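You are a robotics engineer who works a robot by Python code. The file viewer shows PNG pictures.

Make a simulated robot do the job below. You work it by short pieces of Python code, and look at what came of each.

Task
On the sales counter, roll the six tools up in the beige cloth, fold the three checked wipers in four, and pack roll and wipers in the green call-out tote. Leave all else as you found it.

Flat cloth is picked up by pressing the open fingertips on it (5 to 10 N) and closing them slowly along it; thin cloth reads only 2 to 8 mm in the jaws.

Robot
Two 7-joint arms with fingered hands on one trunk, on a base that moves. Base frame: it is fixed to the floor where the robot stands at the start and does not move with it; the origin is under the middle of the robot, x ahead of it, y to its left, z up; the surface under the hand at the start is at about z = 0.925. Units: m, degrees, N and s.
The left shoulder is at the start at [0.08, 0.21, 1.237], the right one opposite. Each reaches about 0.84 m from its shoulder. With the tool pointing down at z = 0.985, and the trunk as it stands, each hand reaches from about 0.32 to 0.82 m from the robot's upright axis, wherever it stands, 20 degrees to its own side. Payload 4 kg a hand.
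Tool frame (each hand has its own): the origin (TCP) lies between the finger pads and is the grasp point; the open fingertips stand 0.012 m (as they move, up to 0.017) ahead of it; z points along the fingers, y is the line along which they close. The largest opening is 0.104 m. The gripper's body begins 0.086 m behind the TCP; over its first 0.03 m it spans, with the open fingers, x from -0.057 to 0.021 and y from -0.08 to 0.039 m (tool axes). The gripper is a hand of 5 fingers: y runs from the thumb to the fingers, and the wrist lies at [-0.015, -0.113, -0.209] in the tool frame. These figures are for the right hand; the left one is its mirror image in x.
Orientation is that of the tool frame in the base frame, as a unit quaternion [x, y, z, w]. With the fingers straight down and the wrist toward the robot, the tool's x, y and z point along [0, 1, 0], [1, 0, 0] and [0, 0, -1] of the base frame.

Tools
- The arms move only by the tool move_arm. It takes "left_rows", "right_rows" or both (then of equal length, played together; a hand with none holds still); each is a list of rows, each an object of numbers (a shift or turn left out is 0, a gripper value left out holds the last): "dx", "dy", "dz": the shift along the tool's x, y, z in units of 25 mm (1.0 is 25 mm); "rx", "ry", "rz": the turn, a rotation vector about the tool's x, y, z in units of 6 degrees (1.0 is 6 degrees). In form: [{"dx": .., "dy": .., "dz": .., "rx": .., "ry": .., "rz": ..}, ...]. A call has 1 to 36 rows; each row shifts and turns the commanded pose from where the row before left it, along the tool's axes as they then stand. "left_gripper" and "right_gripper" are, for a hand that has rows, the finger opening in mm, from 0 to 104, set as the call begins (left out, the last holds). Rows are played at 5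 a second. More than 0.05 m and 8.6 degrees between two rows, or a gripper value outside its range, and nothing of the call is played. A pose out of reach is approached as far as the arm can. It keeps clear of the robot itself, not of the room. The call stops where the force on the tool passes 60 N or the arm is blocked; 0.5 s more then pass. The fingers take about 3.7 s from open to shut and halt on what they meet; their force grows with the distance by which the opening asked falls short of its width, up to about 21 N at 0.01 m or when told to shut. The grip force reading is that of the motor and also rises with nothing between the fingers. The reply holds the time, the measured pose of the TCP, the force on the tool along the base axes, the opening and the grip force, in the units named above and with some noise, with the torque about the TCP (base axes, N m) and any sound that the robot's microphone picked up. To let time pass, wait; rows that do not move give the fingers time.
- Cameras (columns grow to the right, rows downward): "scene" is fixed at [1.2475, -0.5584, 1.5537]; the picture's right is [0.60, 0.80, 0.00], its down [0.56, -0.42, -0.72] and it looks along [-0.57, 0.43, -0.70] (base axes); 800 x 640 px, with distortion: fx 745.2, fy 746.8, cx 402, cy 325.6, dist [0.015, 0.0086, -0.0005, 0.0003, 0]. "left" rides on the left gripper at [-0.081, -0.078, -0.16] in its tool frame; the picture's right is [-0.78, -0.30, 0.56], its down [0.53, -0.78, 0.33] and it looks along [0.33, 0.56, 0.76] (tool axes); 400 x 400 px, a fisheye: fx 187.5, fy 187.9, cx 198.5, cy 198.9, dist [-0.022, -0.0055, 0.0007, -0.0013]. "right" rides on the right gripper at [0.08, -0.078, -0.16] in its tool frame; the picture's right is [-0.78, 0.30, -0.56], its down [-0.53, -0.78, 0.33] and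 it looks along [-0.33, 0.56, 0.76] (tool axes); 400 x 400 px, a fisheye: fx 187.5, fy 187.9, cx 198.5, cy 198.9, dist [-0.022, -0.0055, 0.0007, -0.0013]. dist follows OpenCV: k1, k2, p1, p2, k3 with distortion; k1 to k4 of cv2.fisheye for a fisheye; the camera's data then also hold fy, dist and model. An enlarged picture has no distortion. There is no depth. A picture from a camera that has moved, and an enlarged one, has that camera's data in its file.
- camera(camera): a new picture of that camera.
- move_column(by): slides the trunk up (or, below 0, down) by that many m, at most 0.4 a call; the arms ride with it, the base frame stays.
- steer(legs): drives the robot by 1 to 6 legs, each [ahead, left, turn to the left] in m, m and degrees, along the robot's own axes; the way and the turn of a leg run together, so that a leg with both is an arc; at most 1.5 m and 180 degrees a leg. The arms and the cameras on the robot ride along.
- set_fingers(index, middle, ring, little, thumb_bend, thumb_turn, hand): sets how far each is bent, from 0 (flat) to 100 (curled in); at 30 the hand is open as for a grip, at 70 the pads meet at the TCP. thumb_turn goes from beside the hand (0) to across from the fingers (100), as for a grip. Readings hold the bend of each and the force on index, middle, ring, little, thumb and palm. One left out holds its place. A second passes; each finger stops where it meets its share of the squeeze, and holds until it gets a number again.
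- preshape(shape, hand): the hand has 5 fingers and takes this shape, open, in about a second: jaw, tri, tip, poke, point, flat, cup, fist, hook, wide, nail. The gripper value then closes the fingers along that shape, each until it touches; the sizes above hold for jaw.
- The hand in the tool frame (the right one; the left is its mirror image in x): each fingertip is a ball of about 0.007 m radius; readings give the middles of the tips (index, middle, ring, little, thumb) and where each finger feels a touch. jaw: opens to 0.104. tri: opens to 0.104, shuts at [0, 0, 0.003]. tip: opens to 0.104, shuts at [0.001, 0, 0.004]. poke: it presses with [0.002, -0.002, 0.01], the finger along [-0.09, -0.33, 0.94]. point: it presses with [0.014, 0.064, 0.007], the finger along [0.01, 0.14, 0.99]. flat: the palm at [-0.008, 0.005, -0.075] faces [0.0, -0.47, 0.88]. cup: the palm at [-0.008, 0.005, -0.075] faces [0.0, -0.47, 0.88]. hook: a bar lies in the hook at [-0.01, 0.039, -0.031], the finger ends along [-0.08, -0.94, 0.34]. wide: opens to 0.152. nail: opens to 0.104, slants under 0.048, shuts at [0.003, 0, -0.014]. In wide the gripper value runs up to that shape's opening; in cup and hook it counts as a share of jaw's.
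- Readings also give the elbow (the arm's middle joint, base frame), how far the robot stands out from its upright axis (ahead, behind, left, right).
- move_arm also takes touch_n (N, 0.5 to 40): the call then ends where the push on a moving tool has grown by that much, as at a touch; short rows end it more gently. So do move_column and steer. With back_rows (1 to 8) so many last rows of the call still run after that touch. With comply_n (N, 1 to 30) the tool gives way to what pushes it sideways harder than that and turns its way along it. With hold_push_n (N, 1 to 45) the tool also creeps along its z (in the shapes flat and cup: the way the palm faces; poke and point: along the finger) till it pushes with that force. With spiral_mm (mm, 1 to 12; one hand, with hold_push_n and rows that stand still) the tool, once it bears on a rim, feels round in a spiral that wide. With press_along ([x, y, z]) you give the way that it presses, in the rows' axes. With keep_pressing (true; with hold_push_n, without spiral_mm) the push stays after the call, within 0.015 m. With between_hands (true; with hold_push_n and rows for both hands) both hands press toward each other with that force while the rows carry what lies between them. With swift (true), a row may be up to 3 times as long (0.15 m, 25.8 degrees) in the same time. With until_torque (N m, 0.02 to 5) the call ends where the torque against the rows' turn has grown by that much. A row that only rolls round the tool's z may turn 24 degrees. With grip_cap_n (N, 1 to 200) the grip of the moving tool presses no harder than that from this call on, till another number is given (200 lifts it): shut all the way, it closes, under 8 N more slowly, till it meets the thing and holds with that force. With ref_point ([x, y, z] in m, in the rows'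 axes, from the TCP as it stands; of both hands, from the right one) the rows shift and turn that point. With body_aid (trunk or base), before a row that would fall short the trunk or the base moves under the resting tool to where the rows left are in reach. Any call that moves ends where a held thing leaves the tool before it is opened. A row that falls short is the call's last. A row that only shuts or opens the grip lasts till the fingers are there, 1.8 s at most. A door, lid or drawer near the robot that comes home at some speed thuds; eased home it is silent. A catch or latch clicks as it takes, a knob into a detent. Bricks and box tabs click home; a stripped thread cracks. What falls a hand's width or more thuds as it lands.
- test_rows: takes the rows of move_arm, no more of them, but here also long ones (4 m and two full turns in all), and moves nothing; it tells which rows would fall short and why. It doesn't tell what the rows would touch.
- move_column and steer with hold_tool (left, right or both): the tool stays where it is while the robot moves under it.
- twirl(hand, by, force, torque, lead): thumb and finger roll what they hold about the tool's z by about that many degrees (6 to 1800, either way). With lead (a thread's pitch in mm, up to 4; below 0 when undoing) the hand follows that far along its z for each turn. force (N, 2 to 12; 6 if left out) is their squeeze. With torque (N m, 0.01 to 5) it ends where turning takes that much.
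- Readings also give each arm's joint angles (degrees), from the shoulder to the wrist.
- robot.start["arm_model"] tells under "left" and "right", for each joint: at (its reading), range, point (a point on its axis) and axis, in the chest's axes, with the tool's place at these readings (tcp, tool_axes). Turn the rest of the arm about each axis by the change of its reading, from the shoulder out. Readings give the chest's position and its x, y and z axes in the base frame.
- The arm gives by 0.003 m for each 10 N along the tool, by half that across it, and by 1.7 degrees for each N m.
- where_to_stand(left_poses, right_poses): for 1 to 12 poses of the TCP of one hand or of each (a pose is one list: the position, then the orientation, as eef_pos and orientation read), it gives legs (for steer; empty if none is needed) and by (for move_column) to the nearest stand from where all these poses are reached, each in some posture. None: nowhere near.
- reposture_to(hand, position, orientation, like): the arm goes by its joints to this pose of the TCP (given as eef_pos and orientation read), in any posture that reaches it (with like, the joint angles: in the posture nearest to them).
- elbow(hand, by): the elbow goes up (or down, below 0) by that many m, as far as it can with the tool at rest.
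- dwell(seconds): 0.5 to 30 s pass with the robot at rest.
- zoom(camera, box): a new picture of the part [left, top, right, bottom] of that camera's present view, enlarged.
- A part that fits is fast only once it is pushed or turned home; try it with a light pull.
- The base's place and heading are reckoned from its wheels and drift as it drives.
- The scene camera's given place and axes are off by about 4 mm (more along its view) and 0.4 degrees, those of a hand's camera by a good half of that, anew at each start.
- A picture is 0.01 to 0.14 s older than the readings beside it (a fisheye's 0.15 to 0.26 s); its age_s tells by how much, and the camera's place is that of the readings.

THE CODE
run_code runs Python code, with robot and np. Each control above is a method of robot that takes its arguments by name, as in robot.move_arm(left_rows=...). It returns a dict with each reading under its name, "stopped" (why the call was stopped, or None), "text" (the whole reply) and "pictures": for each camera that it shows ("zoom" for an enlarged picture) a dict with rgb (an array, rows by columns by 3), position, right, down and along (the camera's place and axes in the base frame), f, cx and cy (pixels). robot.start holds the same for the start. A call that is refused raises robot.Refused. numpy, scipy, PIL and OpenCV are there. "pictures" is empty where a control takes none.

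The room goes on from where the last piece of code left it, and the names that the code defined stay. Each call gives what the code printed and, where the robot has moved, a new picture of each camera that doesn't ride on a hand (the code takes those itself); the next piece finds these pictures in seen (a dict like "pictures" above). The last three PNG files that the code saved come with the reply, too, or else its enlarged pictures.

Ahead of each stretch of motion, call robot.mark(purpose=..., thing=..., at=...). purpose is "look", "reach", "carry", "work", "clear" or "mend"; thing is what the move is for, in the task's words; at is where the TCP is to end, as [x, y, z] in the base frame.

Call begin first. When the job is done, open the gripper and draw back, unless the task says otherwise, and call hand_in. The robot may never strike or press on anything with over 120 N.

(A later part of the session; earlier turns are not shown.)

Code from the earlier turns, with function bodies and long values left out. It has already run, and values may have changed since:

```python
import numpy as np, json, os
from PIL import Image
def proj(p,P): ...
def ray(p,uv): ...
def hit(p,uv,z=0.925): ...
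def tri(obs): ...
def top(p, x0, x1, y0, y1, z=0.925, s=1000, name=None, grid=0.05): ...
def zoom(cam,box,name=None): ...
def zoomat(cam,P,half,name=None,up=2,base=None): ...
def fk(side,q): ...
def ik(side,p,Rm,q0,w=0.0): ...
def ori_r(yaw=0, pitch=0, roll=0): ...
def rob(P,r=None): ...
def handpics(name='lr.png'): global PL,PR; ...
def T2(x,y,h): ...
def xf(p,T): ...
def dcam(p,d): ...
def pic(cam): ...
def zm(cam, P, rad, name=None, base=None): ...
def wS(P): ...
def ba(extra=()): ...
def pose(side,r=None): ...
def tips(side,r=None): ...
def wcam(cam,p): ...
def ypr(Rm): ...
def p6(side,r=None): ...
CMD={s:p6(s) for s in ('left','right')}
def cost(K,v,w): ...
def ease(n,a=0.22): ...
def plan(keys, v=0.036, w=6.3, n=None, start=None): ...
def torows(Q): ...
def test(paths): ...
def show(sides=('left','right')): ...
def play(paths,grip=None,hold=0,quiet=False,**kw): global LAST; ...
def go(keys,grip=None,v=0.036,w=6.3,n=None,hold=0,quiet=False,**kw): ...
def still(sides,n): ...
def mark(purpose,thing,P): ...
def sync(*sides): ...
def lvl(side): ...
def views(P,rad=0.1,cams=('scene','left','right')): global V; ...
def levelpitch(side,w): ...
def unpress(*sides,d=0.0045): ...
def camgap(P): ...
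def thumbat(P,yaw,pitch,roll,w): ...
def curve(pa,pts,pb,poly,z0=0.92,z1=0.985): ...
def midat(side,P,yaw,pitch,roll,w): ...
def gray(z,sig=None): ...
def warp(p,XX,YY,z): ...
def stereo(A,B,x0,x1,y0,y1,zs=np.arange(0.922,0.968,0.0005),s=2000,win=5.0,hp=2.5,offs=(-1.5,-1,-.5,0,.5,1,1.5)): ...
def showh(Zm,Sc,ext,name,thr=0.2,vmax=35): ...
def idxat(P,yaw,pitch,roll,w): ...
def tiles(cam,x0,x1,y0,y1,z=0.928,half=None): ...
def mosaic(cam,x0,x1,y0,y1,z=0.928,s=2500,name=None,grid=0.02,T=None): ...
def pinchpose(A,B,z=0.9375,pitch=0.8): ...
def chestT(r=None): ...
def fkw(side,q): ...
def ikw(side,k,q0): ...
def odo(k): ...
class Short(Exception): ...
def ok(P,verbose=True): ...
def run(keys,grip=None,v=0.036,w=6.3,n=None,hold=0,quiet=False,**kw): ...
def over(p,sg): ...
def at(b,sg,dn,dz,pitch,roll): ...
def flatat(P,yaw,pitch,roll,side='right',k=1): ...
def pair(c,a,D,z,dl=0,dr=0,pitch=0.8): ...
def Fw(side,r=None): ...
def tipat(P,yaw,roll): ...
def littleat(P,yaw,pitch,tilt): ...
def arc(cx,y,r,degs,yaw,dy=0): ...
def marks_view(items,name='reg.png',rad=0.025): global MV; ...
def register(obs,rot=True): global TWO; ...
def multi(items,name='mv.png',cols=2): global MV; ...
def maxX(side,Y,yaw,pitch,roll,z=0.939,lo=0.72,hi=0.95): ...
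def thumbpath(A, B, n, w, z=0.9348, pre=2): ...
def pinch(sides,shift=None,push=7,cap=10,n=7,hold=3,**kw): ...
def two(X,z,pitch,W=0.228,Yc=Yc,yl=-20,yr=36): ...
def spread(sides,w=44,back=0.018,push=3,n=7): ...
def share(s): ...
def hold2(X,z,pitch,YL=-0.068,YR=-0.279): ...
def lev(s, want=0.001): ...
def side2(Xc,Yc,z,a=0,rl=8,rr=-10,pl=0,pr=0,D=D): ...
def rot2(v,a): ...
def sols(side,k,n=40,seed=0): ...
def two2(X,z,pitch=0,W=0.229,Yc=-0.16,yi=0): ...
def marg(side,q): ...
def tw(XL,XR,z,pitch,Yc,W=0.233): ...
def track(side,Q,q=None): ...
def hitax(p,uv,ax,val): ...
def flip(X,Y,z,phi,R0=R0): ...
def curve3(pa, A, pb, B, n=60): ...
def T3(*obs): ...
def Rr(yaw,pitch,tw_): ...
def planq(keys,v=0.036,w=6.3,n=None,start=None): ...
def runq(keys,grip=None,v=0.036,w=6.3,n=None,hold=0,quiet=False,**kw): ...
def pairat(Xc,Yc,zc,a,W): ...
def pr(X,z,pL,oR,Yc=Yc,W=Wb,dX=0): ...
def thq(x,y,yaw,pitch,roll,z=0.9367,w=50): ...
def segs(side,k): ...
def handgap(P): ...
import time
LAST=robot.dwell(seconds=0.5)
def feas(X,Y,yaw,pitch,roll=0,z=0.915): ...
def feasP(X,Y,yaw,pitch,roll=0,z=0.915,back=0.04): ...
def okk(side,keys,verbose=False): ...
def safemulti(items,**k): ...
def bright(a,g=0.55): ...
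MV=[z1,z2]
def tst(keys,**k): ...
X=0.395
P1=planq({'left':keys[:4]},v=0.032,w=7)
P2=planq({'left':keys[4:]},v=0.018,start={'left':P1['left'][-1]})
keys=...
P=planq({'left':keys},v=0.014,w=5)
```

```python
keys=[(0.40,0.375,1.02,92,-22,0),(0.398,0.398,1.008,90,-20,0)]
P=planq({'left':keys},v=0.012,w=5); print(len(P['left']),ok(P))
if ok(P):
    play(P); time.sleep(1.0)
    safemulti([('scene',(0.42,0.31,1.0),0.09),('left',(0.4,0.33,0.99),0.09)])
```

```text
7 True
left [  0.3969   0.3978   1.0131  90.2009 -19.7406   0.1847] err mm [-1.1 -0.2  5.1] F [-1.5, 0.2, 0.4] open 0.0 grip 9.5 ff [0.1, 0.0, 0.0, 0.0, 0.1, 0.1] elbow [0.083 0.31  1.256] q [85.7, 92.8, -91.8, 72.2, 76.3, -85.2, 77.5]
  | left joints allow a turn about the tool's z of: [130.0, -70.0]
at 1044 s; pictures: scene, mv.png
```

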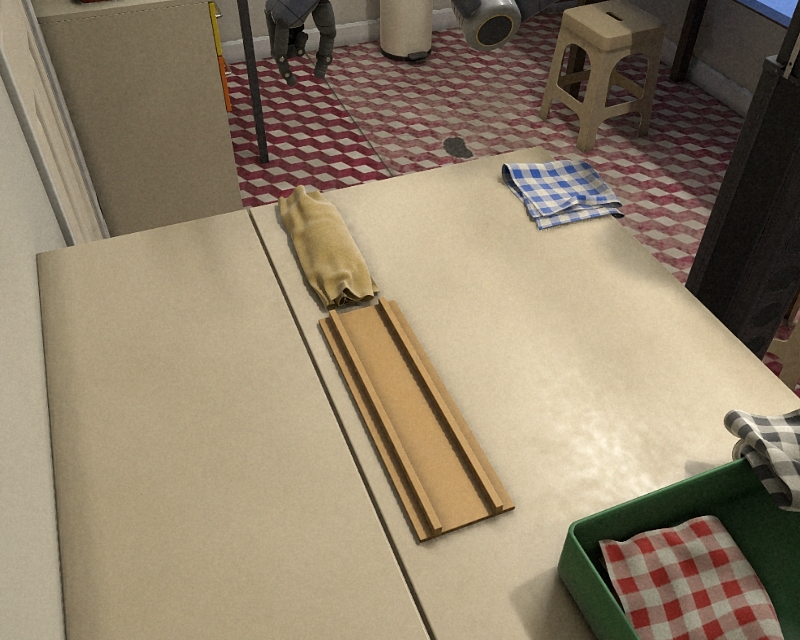

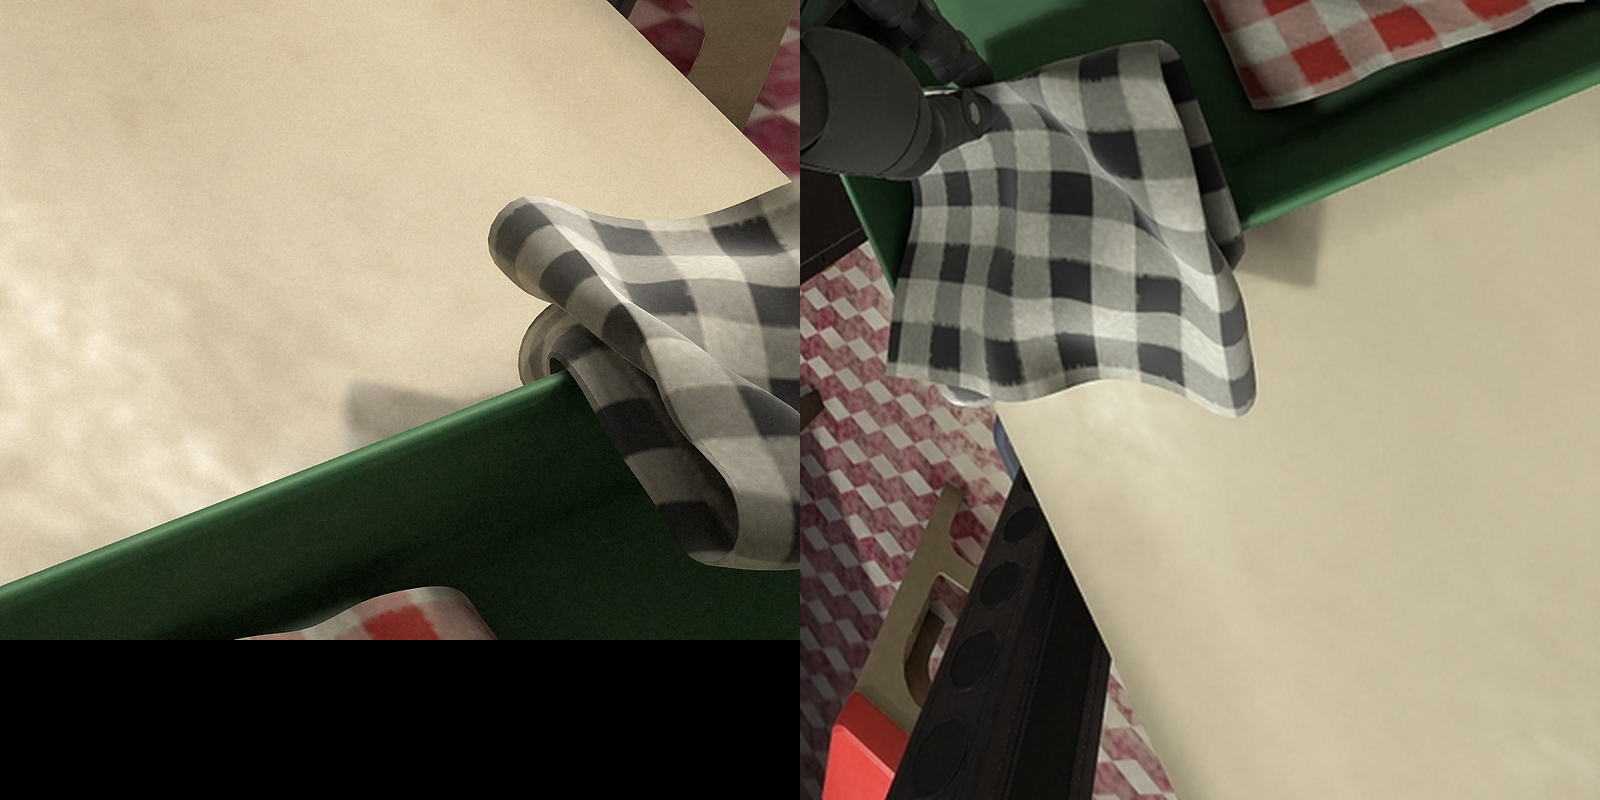

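```python
print(np.round(hit(MV[1],(88,372),0.99),3),np.round(hit(MV[1],(450,410),1.0),3),np.round(hit(MV[1],(170,403),0.98),3))
safemulti([('left',(0.36,0.30,0.99),0.045),('scene',(0.43,0.31,1.0),0.05)])
```

```text
[0.288 0.312 0.99 ] [0.423 0.27  1.   ] [0.313 0.287 0.98 ]
at 1044 s; pictures: mv.png
```

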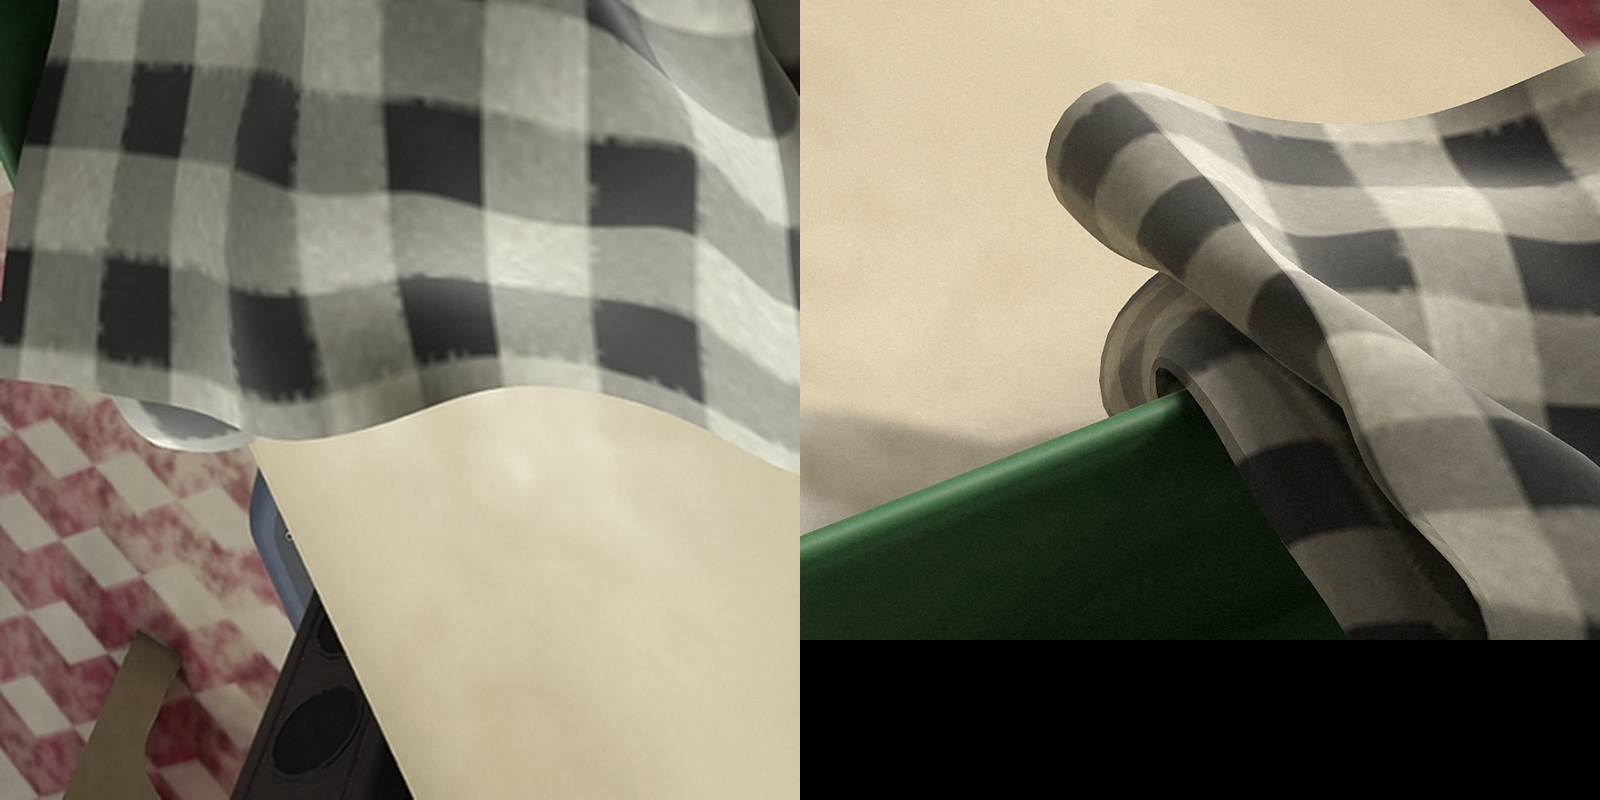

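```python
keys=[(0.414,0.42,0.998,98,-18,0),(0.418,0.44,0.978,100,-15,0)]
P=planq({'left':keys},v=0.011,w=4); print(len(P['left']),ok(P))
if ok(P):
    play(P); time.sleep(1.0)
    safemulti([('scene',(0.43,0.33,0.98),0.08),('left',(0.39,0.36,0.97),0.10)])
```

```text
8 True
left [  0.4161   0.4403   0.9836  99.9144 -14.1637   0.3155] err mm [-1.9  0.3  5.6] F [-2.6, -0.2, 1.2] open 0.0 grip 9.7 ff [0.0, 0.0, 0.0, 0.0, 0.0, 0.0] elbow [0.119 0.308 1.246] q [78.9, 90.5, -96.5, 61.4, 70.6, -82.0, 85.0]
  | left joints allow a turn about the tool's z of: [120.0, -50.0]
at 1046 s; pictures: scene, mv.png
```

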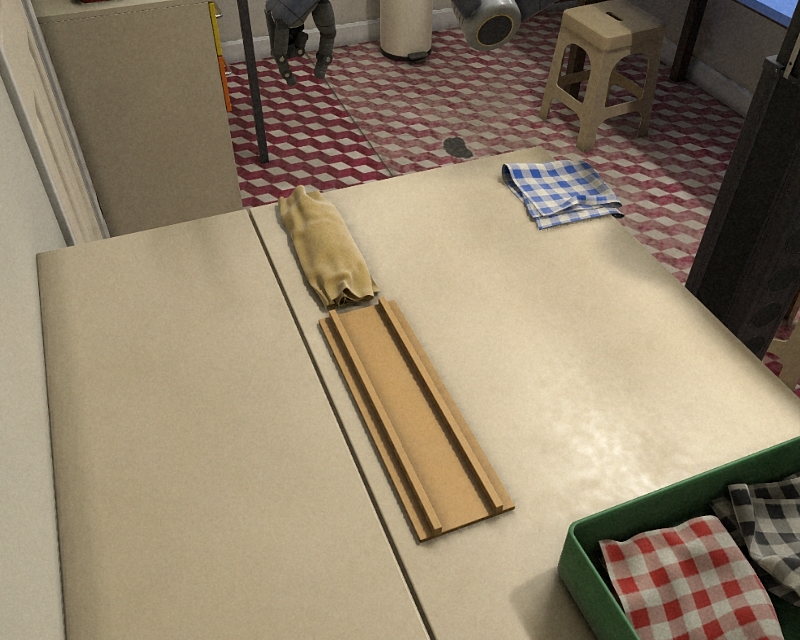

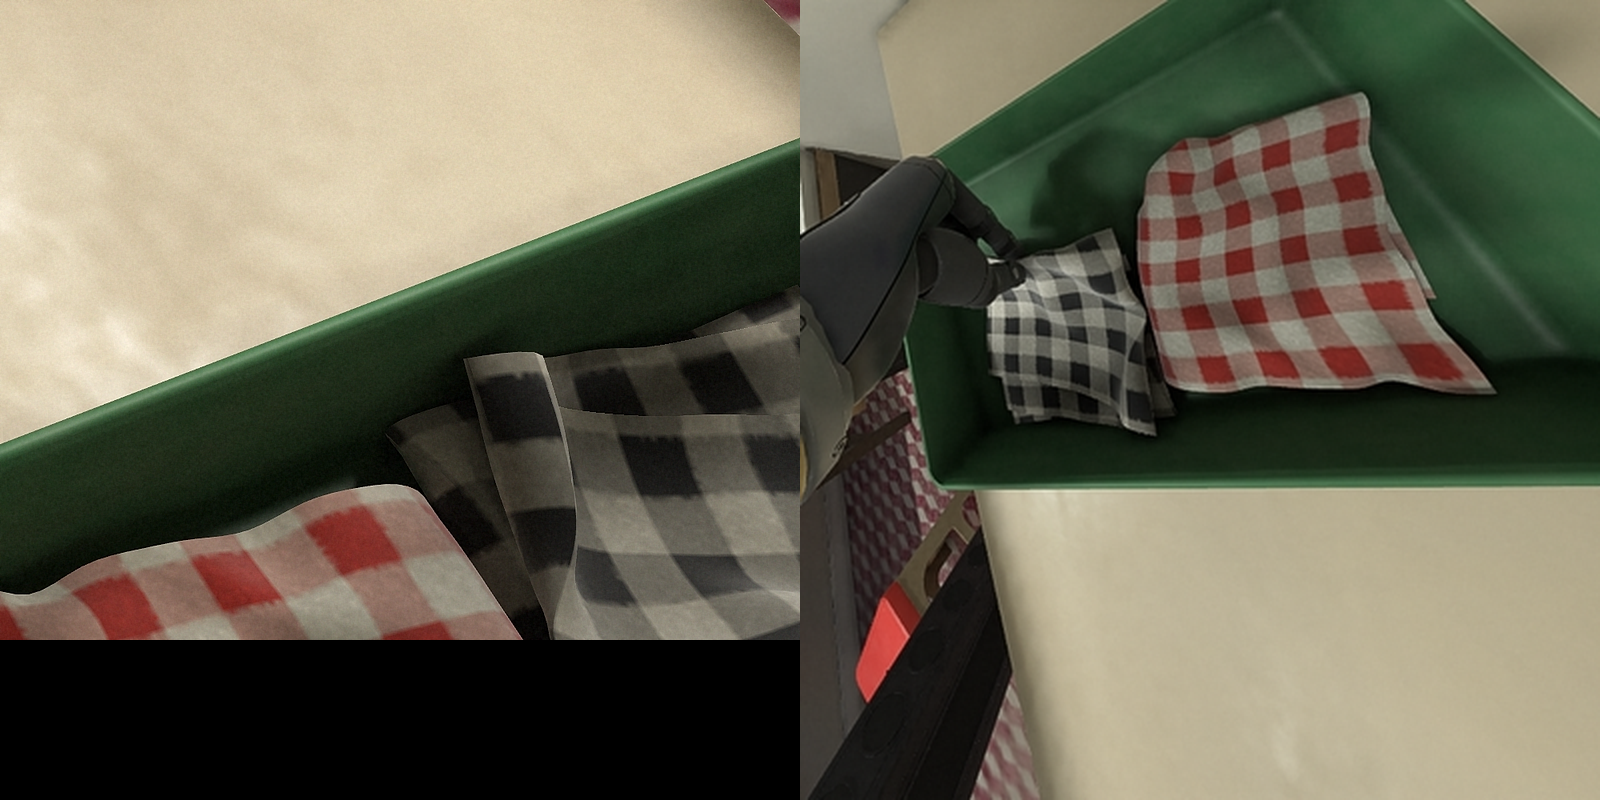

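```python
def look2(items,g=0.65,name='c.png'):
    safemulti(items,name=name); a=np.array(Image.open(name)); Image.fromarray(bright(a,g)).save(name)
look2([('scene',(0.42,0.35,0.95),0.06),('left',(0.39,0.355,0.945),0.062)])
```

```text
at 1046 s; pictures: c.png
```

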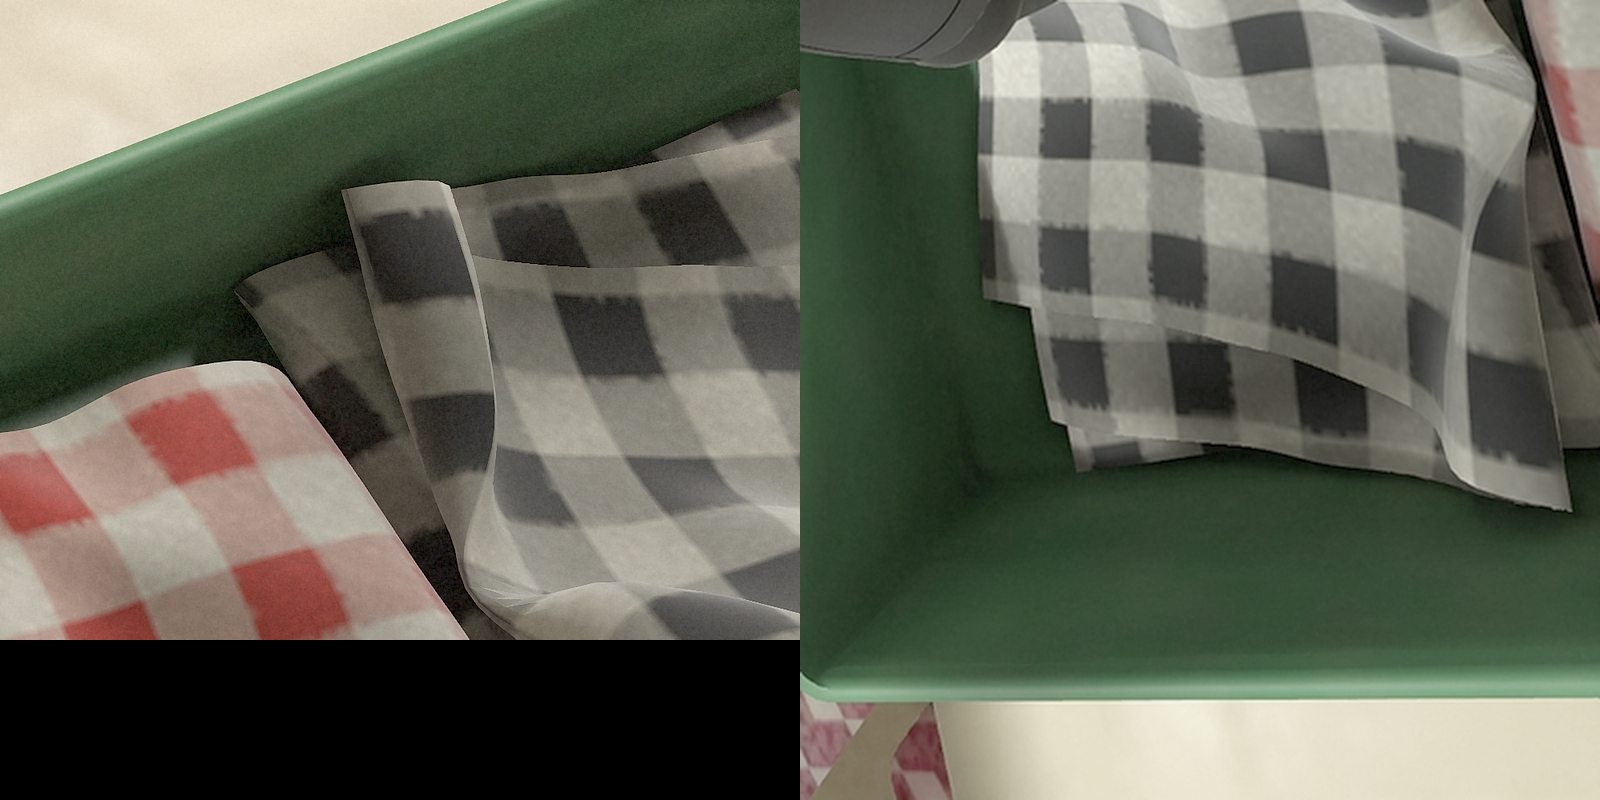

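```python
for nm,uv,z in [('L1',(185,298),0.938),('L2',(252,420),0.934),('L3',(275,470),0.932)]: print(nm,np.round(hit(MV[1],uv,z),3))
print('tube1 end',T3((343,190),(1572,512)),'tube2 end',np.round(hit(MV[0],(236,291),0.936),3))
print(T3((610,335),(1438,345)),T3((545,232),(1332,402)))
```

```text
L1 [0.339 0.36  0.938]
L2 [0.346 0.33  0.934]
L3 [0.348 0.319 0.932]
tube1 end (array([0.4594, 0.3177, 0.961 ]), array([1.4, 1.4])) tube2 end [0.471 0.315 0.936]
(array([0.4552, 0.3592, 0.9863]), array([4.2, 4.2])) (array([0.4175, 0.3281, 0.9401]), array([1.9, 1.9]))
at 1046 s; pictures: none, as the robot has not moved
```

```python
P=planq({'left':[(0.414,0.441,0.962,103,-17,0),(0.412,0.441,0.947,105,-18,0)]},v=0.009,w=3); print(len(P['left']),ok(P))
if ok(P):
    play(P,hold=1); time.sleep(1.0)
    look2([('scene',(0.42,0.35,0.95),0.06),('left',(0.39,0.375,0.945),0.07)])
```

```text
6 True
left [  0.4098   0.4414   0.9524 104.9172 -17.3256  -0.1351] err mm [-2.2  0.4  5.4] F [-1.2, 0.6, 0.0] open 0.0 grip 10.0 ff [0.1, 0.0, 0.0, 0.0, 0.0, 0.0] elbow [0.118 0.308 1.225] q [79.1, 86.5, -96.3, 58.5, 70.5, -81.2, 87.5]
  | left joints allow a turn about the tool's z of: [120.0, -50.0]
at 1048 s; pictures: scene, c.png
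```

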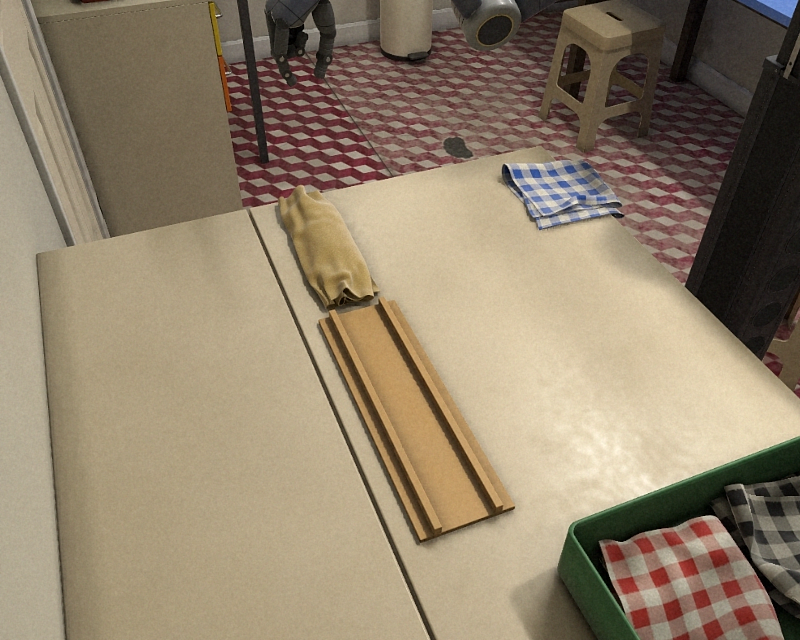

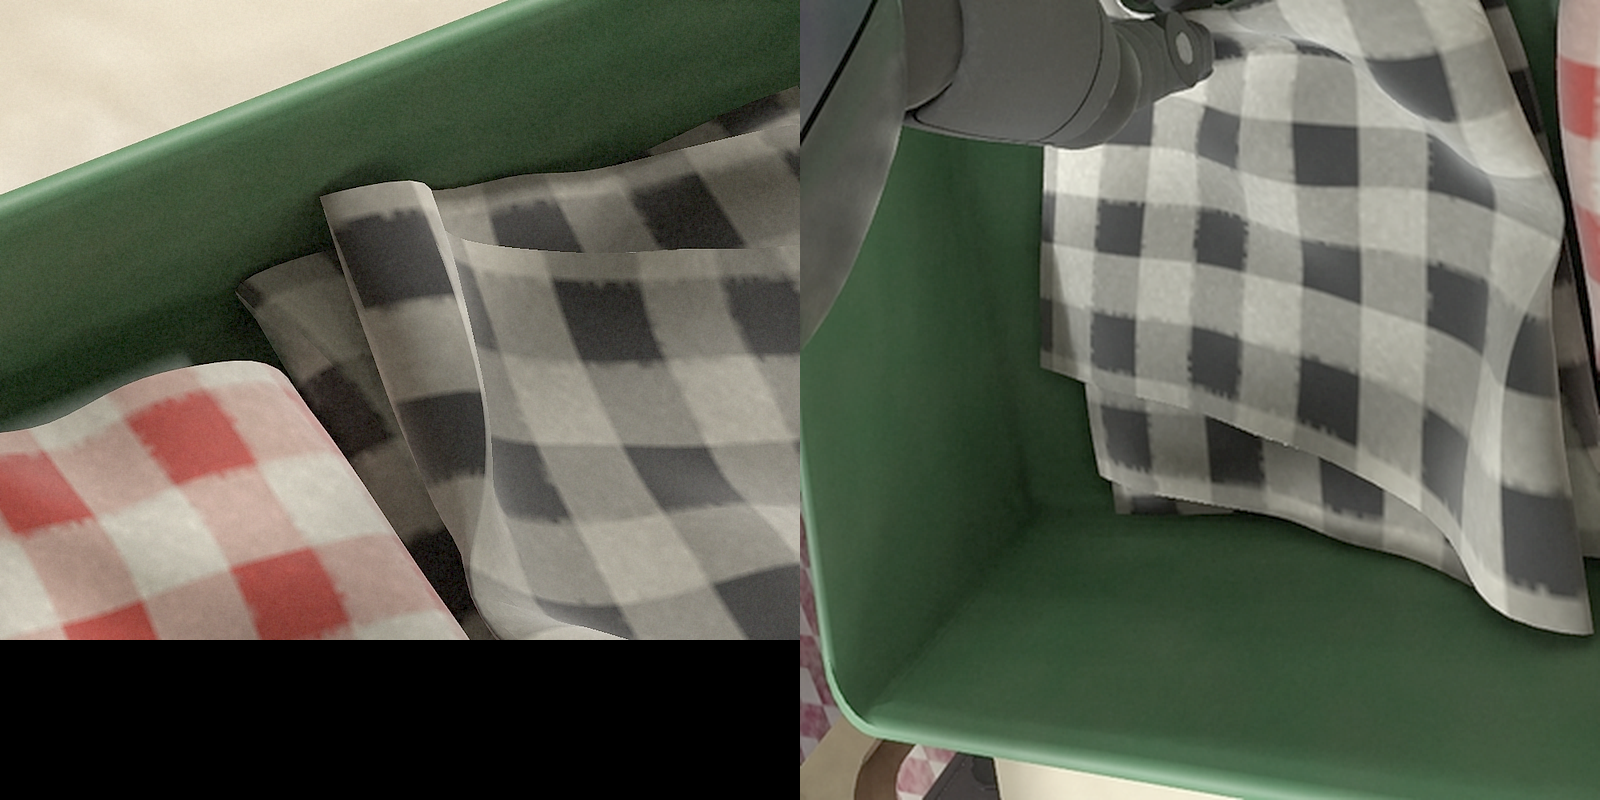

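```python
for nm,uv,z in [('L1',(241,367),0.938),('L2',(301,475),0.934),('L3',(316,515),0.932)]: print(nm,np.round(hit(MV[1],uv,z),3))
l0=CMD['left'].copy()
P1=planq({'left':[l0+[0,0.002,0.002,0,2,0]]},n=5)
P2=planq({'left':[(0.412,0.452,0.98,103,-10,0),(0.41,0.445,1.035,95,-3,0),(0.40,0.41,1.085,80,0,0)]},start={'left':P1['left'][-1]},v=0.025)
P={'left':np.vstack([P1['left'],P2['left'][1:]])}; print(len(P['left']),ok(P))
if ok(P):
    mark('clear','black checked wiper',P['left'][-1])
    play(P,grip={'left':32}); time.sleep(1.5)
    look2([('scene',(0.44,0.37,0.95),0.08),('left',(0.40,0.39,0.94),0.09)])
```

```text
L1 [0.337 0.357 0.938]
L2 [0.347 0.328 0.934]
L3 [0.347 0.318 0.932]
14 True
left [ 0.399   0.4093  1.0905 80.1953  0.7818  0.5887] err mm [-1.  -0.7  5.5] F [1.3, 1.1, 0.3] open 0.0339 grip 0.0 ff [0.0, 0.0, 0.0, 0.1, 0.0, 0.1] elbow [0.063 0.3   1.315] q [89.4, 104.2, -92.7, 87.1, 66.9, -81.2, 80.9]
  | left joints allow a turn about the tool's z of: [150.0, 0.0]
at 1051 s; pictures: scene, c.png
```

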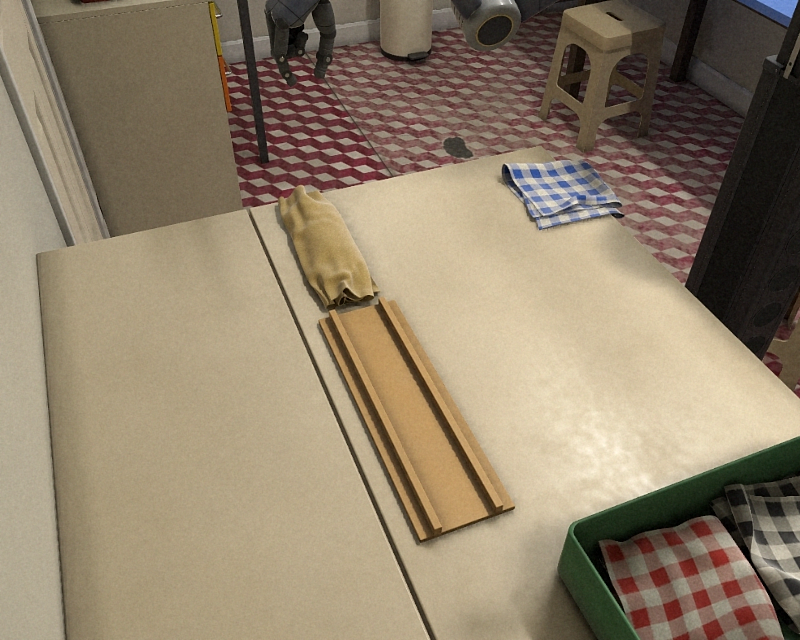

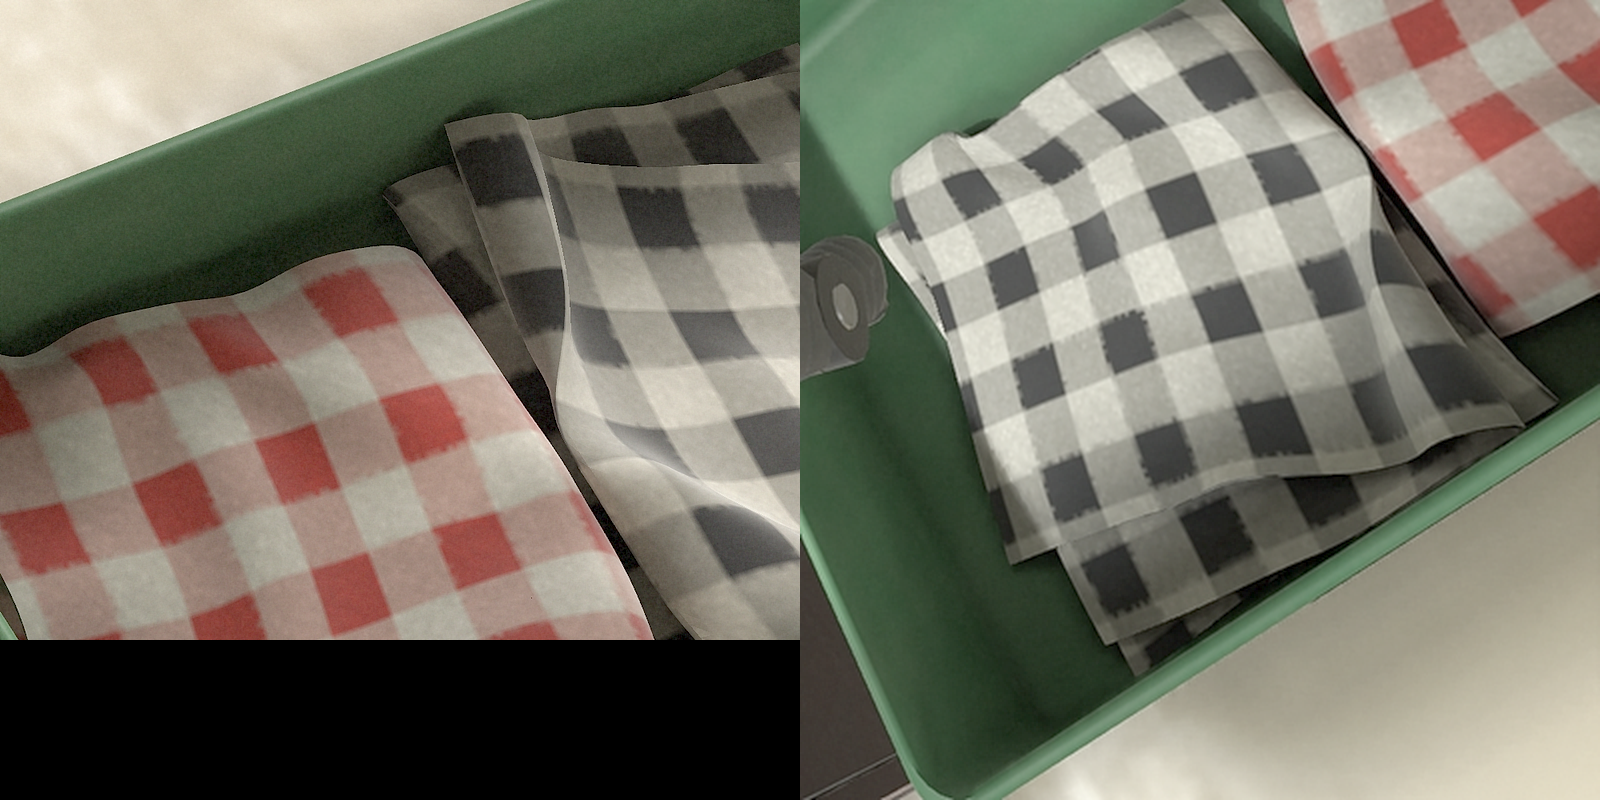

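```python
n_=np.array([np.cos(np.radians(83)),np.sin(np.radians(83))]); c=np.array([0.334,-0.2765])+0.012*n_
keys=[(0.46,0.18,1.11,25,0,0),(0.44,-0.07,1.07,-45,0,0),(0.355,-0.235,1.01,-90,1,0),(c[0],c[1],0.97,-97,2,0),(c[0],c[1],0.948,-97,2.5,0)]
P=planq({'left':keys},w=7.5); Q=dict(P); Q['right']=np.array([CMD['right']]*len(P['left'])); print(len(P['left']),ok(P),handgap(Q).min())
trip=[(c[0],c[1]+0.016,0.939,-97,2,0),(0.345,-0.24,0.99,-95,-2,0),(0.42,-0.255,0.99,-50,-5,0),(0.50,-0.20,0.99,10,-5,0),(0.548,-0.07,0.99,65,-8,0),(0.556,0.08,0.99,90,-10,0),(0.556,0.24,0.995,92,-12,0),(0.556,0.285,1.025,92,-16,0),(0.556,0.325,1.035,92,-20,0),(0.556,0.39,1.018,92,-20,0),(0.556,0.45,0.972,92,-12,0)]
PP=planq({'left':keys+trip},w=7.5); print(ok(PP)); Q=dict(PP); Q['right']=np.array([CMD['right']]*len(PP['left'])); print(handgap(Q).min())
```

```text
32 True 0.182
True
0.07
at 1051 s; pictures: scene
```

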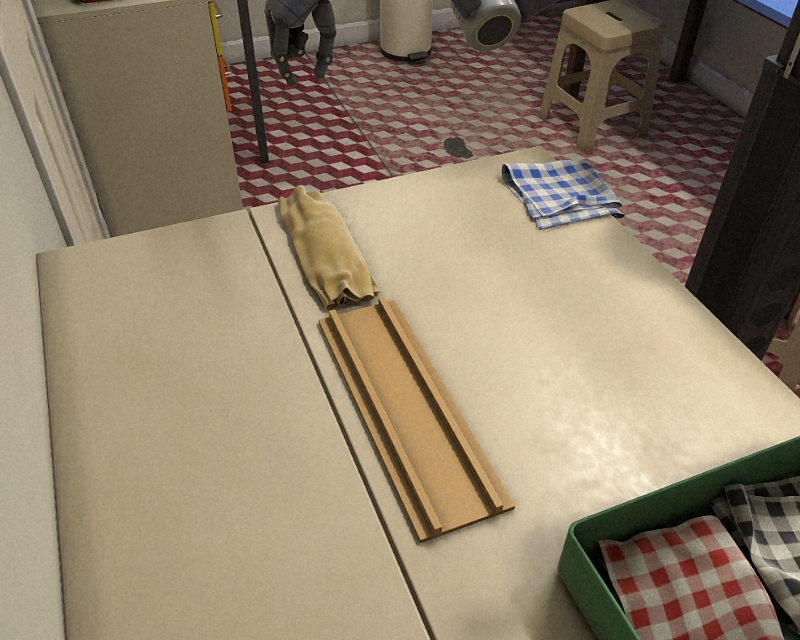

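```python
mark('reach','blue checked wiper',np.r_[c,0.939])
play(P); print(tips('left')[[0,4]])
safemulti([('scene',(0.33,-0.22,0.94),0.09),('left',(0.335,-0.25,0.935),0.08)])
```

```text
left [  0.3349  -0.2645   0.9483 -96.8417   1.7799  -0.2306] err mm [-0.6  0.1  0.3] F [-0.5, 0.4, 0.9] open 0.0339 grip 0.1 ff [0.0, 0.0, 0.0, 0.0, 0.0, 0.0] elbow [0.332 0.152 1.161] q [25.7, 74.0, -96.9, 104.9, 85.9, -50.8, -21.0]
  | left joints allow a turn about the tool's z of: [170.0, -160.0]
[[ 0.3325 -0.288   0.9447]
 [ 0.3382 -0.2408  0.9446]]
at 1058 s; pictures: scene, mv.png
```

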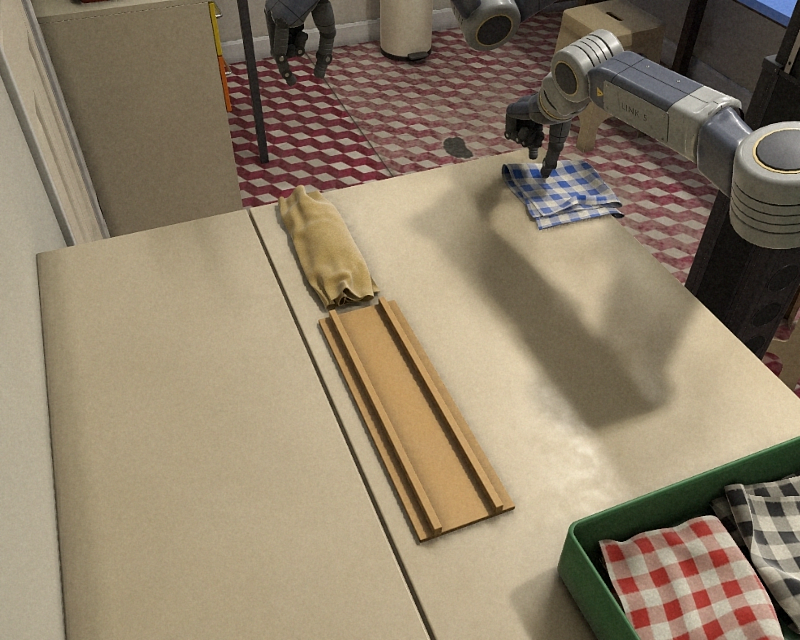

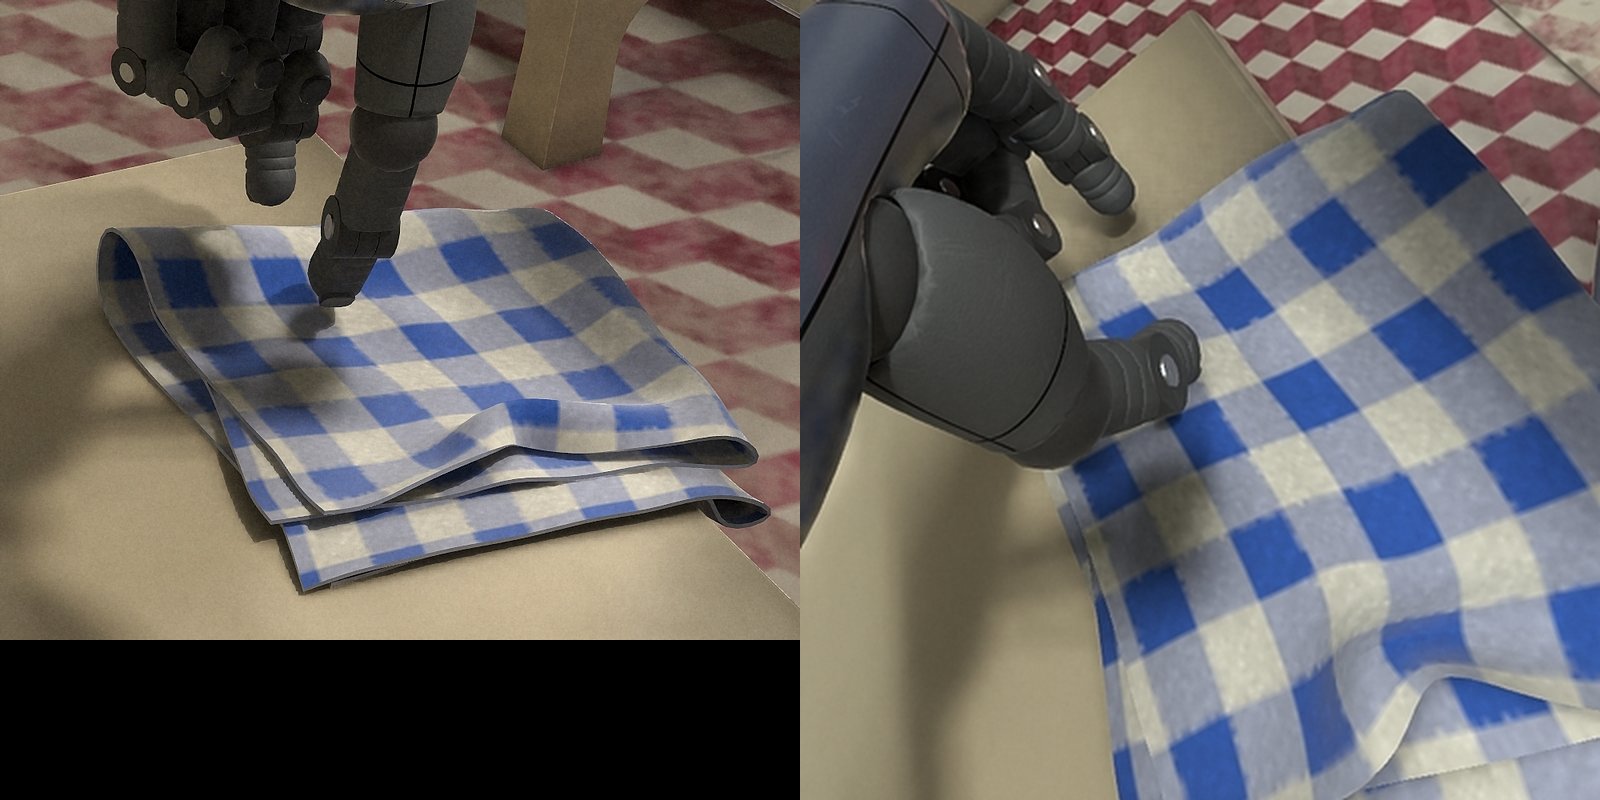

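```python
mark('work','blue checked wiper',np.r_[c+0.016*n_,0.938])
a=CMD['left'].copy(); b=np.array([c[0],c[1]+0.001,0.9395,-97,2.8,0])
play({'left':np.array([a,a+(b-a)*0.4,a+(b-a)*0.8,b,b,b])},hold_push_n=5); print(tips('left')[[0,4]])
CMD['left'][2]=p6('left')[2]
pinch(['left'],{'left':0.016*n_},push=5,cap=10,n=7,hold=4)
print(tips('left')[[0,4]])
if LAST['left_gripper_force']>8:
    unpress('left',d=0.002); CMD['left'][3:]=(-97,2.6,0); p=CMD['left'][:2].copy()
    mark('carry','blue checked wiper',(0.556,0.45,0.972))
    runq({'left':[(p[0],p[1],0.958,-97,1,0),(p[0]+0.008,p[1]+0.002,0.988,-95,-4,0)]},v=0.015)
safemulti([('scene',(0.33,-0.21,0.95),0.09),('left',(0.335,-0.22,0.95),0.08)])
```

```text
left [  0.3344  -0.263    0.9402 -96.8377   2.2243  -0.3917] err mm [-1.1  0.6  0.7] F [-0.8, -1.2, 3.5] open 0.0339 grip 0.1 ff [0.0, 0.0, 0.0, 0.0, 0.1, 0.0] elbow [0.328 0.155 1.155] q [26.5, 72.6, -97.8, 104.5, 85.4, -50.0, -22.4]
  | left joints allow a turn about the tool's z of: [170.0, -160.0]
[[ 0.332  -0.2866  0.9368]
 [ 0.3377 -0.2394  0.9363]]
left [  0.3363  -0.2477   0.9402 -96.9001   2.3177  -0.4541] err mm [-1.1  0.   0. ] F [-2.3, 0.0, 4.4] open 0.0 grip 9.7 ff [0.0, 0.0, 0.0, 0.0, 0.1, 0.1] elbow [0.318 0.169 1.153] q [29.8, 72.3, -98.1, 105.7, 86.6, -50.8, -25.1]
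  | left joints allow a turn about the tool's z of: [170.0, -160.0]
[[ 0.3345 -0.2547  0.9354]
 [ 0.3373 -0.2393  0.9362]]
left [  0.3454  -0.2446   0.9875 -95.0461  -4.0466  -0.3956] err mm [ 1.1  1.1 -0.5] F [-0.4, 1.6, 0.1] open 0.0 grip 10.2 ff [0.0, 0.0, 0.0, 0.0, 0.0, 0.0] elbow [0.341 0.152 1.2  ] q [24.9, 81.8, -91.8, 106.0, 90.6, -58.6, -16.2]
  | left joints allow a turn about the tool's z of: [160.0, -170.0]
at 1064 s; pictures: scene, mv.png
```

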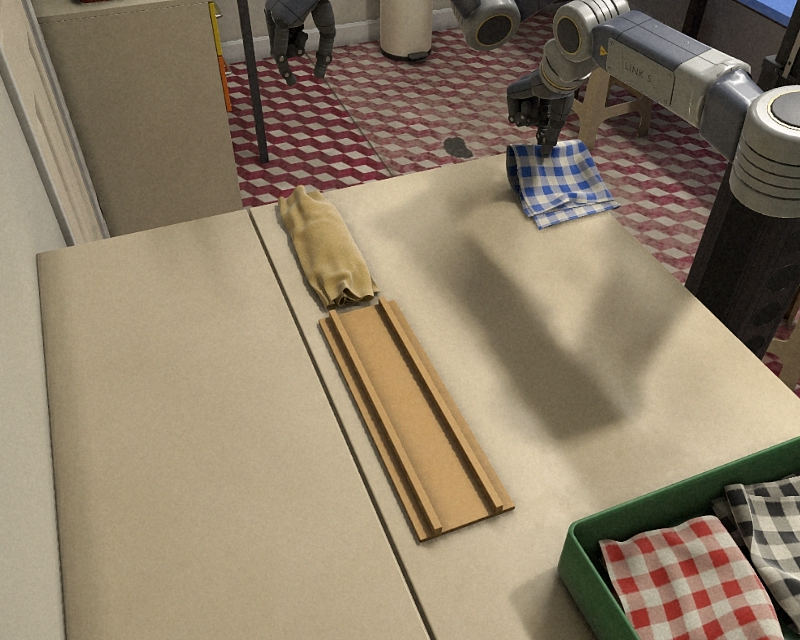

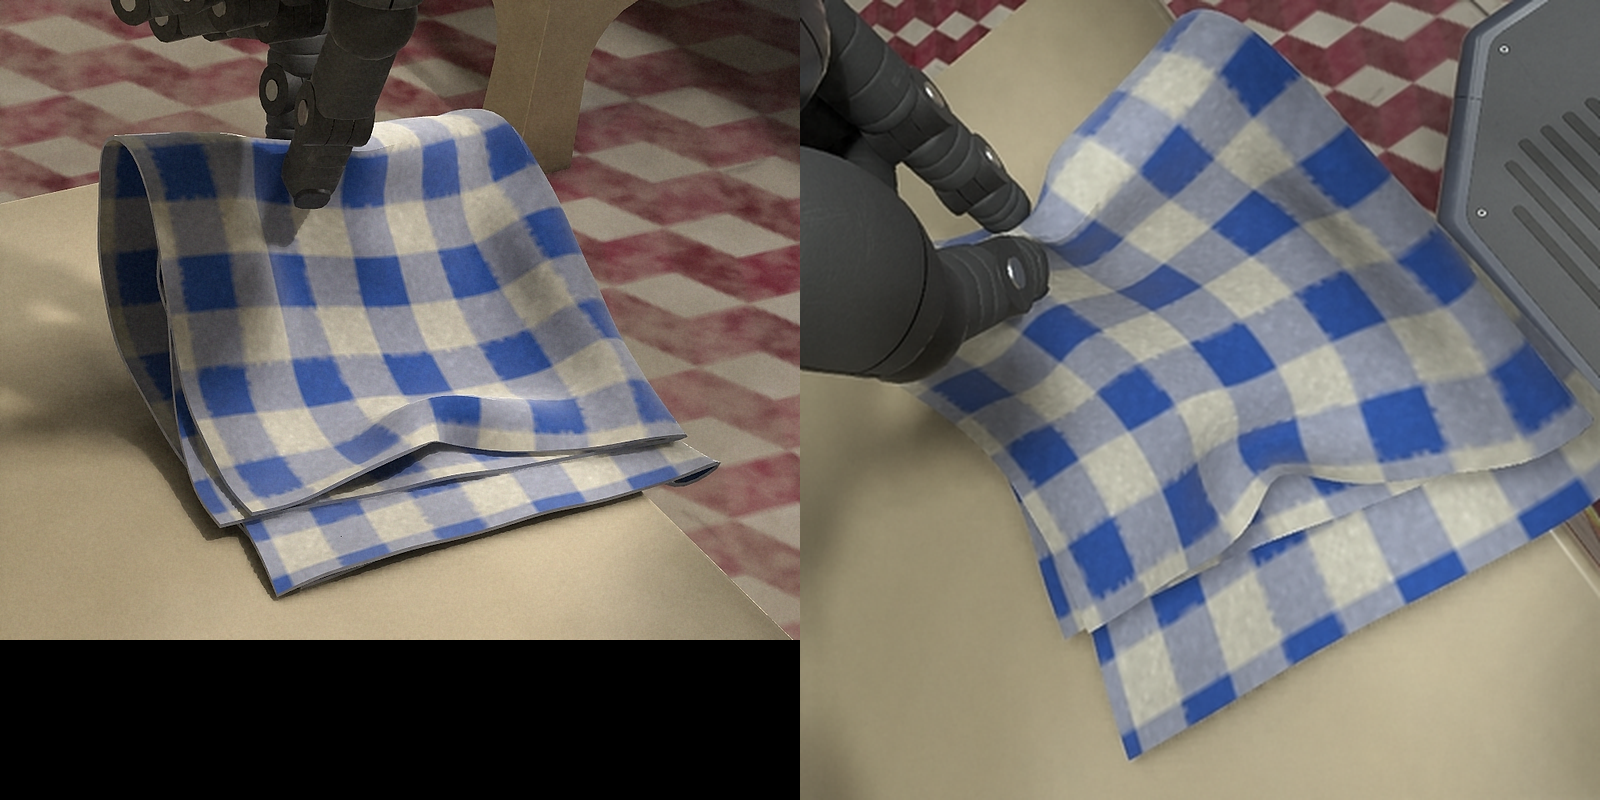

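```python
C0=np.array([0.435,-0.168]); Rt=0.088; d=0.083
keys=[]
for yw in (-70,-40,-10,20,50,75):
    u=np.array([np.cos(np.radians(yw)),np.sin(np.radians(yw))]); T=C0+Rt*np.array([u[1],-u[0]]); H=T+d*u
    keys.append((H[0],H[1],0.985,yw,-6,0))
keys+=[(0.546,0.0,0.985,86,-8,0),(0.552,0.14,0.985,89,-10,0),(0.556,0.235,0.992,92,-12,0)]
P=planq({'left':keys},v=0.028,w=6.3); print(np.round(keys,3)); Q=dict(P); Q['right']=np.array([CMD['right']]*len(P['left'])); print(len(P['left']),ok(P),handgap(Q).min())
```

```text
[[  0.381  -0.276   0.985 -70.     -6.      0.   ]
 [  0.442  -0.289   0.985 -40.     -6.      0.   ]
 [  0.501  -0.269   0.985 -10.     -6.      0.   ]
 [  0.543  -0.222   0.985  20.     -6.      0.   ]
 [  0.556  -0.161   0.985  50.     -6.      0.   ]
 [  0.541  -0.111   0.985  75.     -6.      0.   ]
 [  0.546   0.      0.985  86.     -8.      0.   ]
 [  0.552   0.14    0.985  89.    -10.      0.   ]
 [  0.556   0.235   0.992  92.    -12.      0.   ]]
50 True 0.053
at 1064 s; pictures: scene
```

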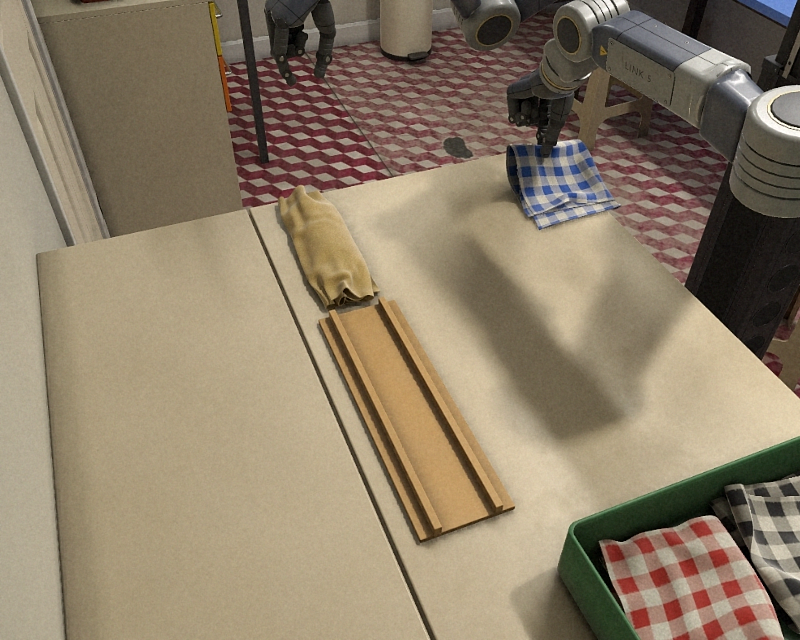

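```python
P=planq({'left':keys[:7]},v=0.032,w=7); print(len(P['left']),ok(P))
play(P)
safemulti([('scene',(0.54,-0.04,0.95),0.10),('left',(0.54,-0.04,0.95),0.1)])
```

```text
35 True
left [ 0.5466  0.0008  0.9847 86.127  -7.748   0.5864] err mm [ 0.6  0.8 -0.3] F [-2.2, 0.9, 0.5] open 0.0 grip 9.9 ff [0.1, 0.0, 0.0, 0.1, 0.0, 0.0] elbow [0.343 0.154 1.252] q [25.1, 91.5, -98.7, 74.1, 73.2, -102.9, 133.7]
  | left joints allow a turn about the tool's z of: [260.0, -70.0]
at 1072 s; pictures: scene, mv.png
```

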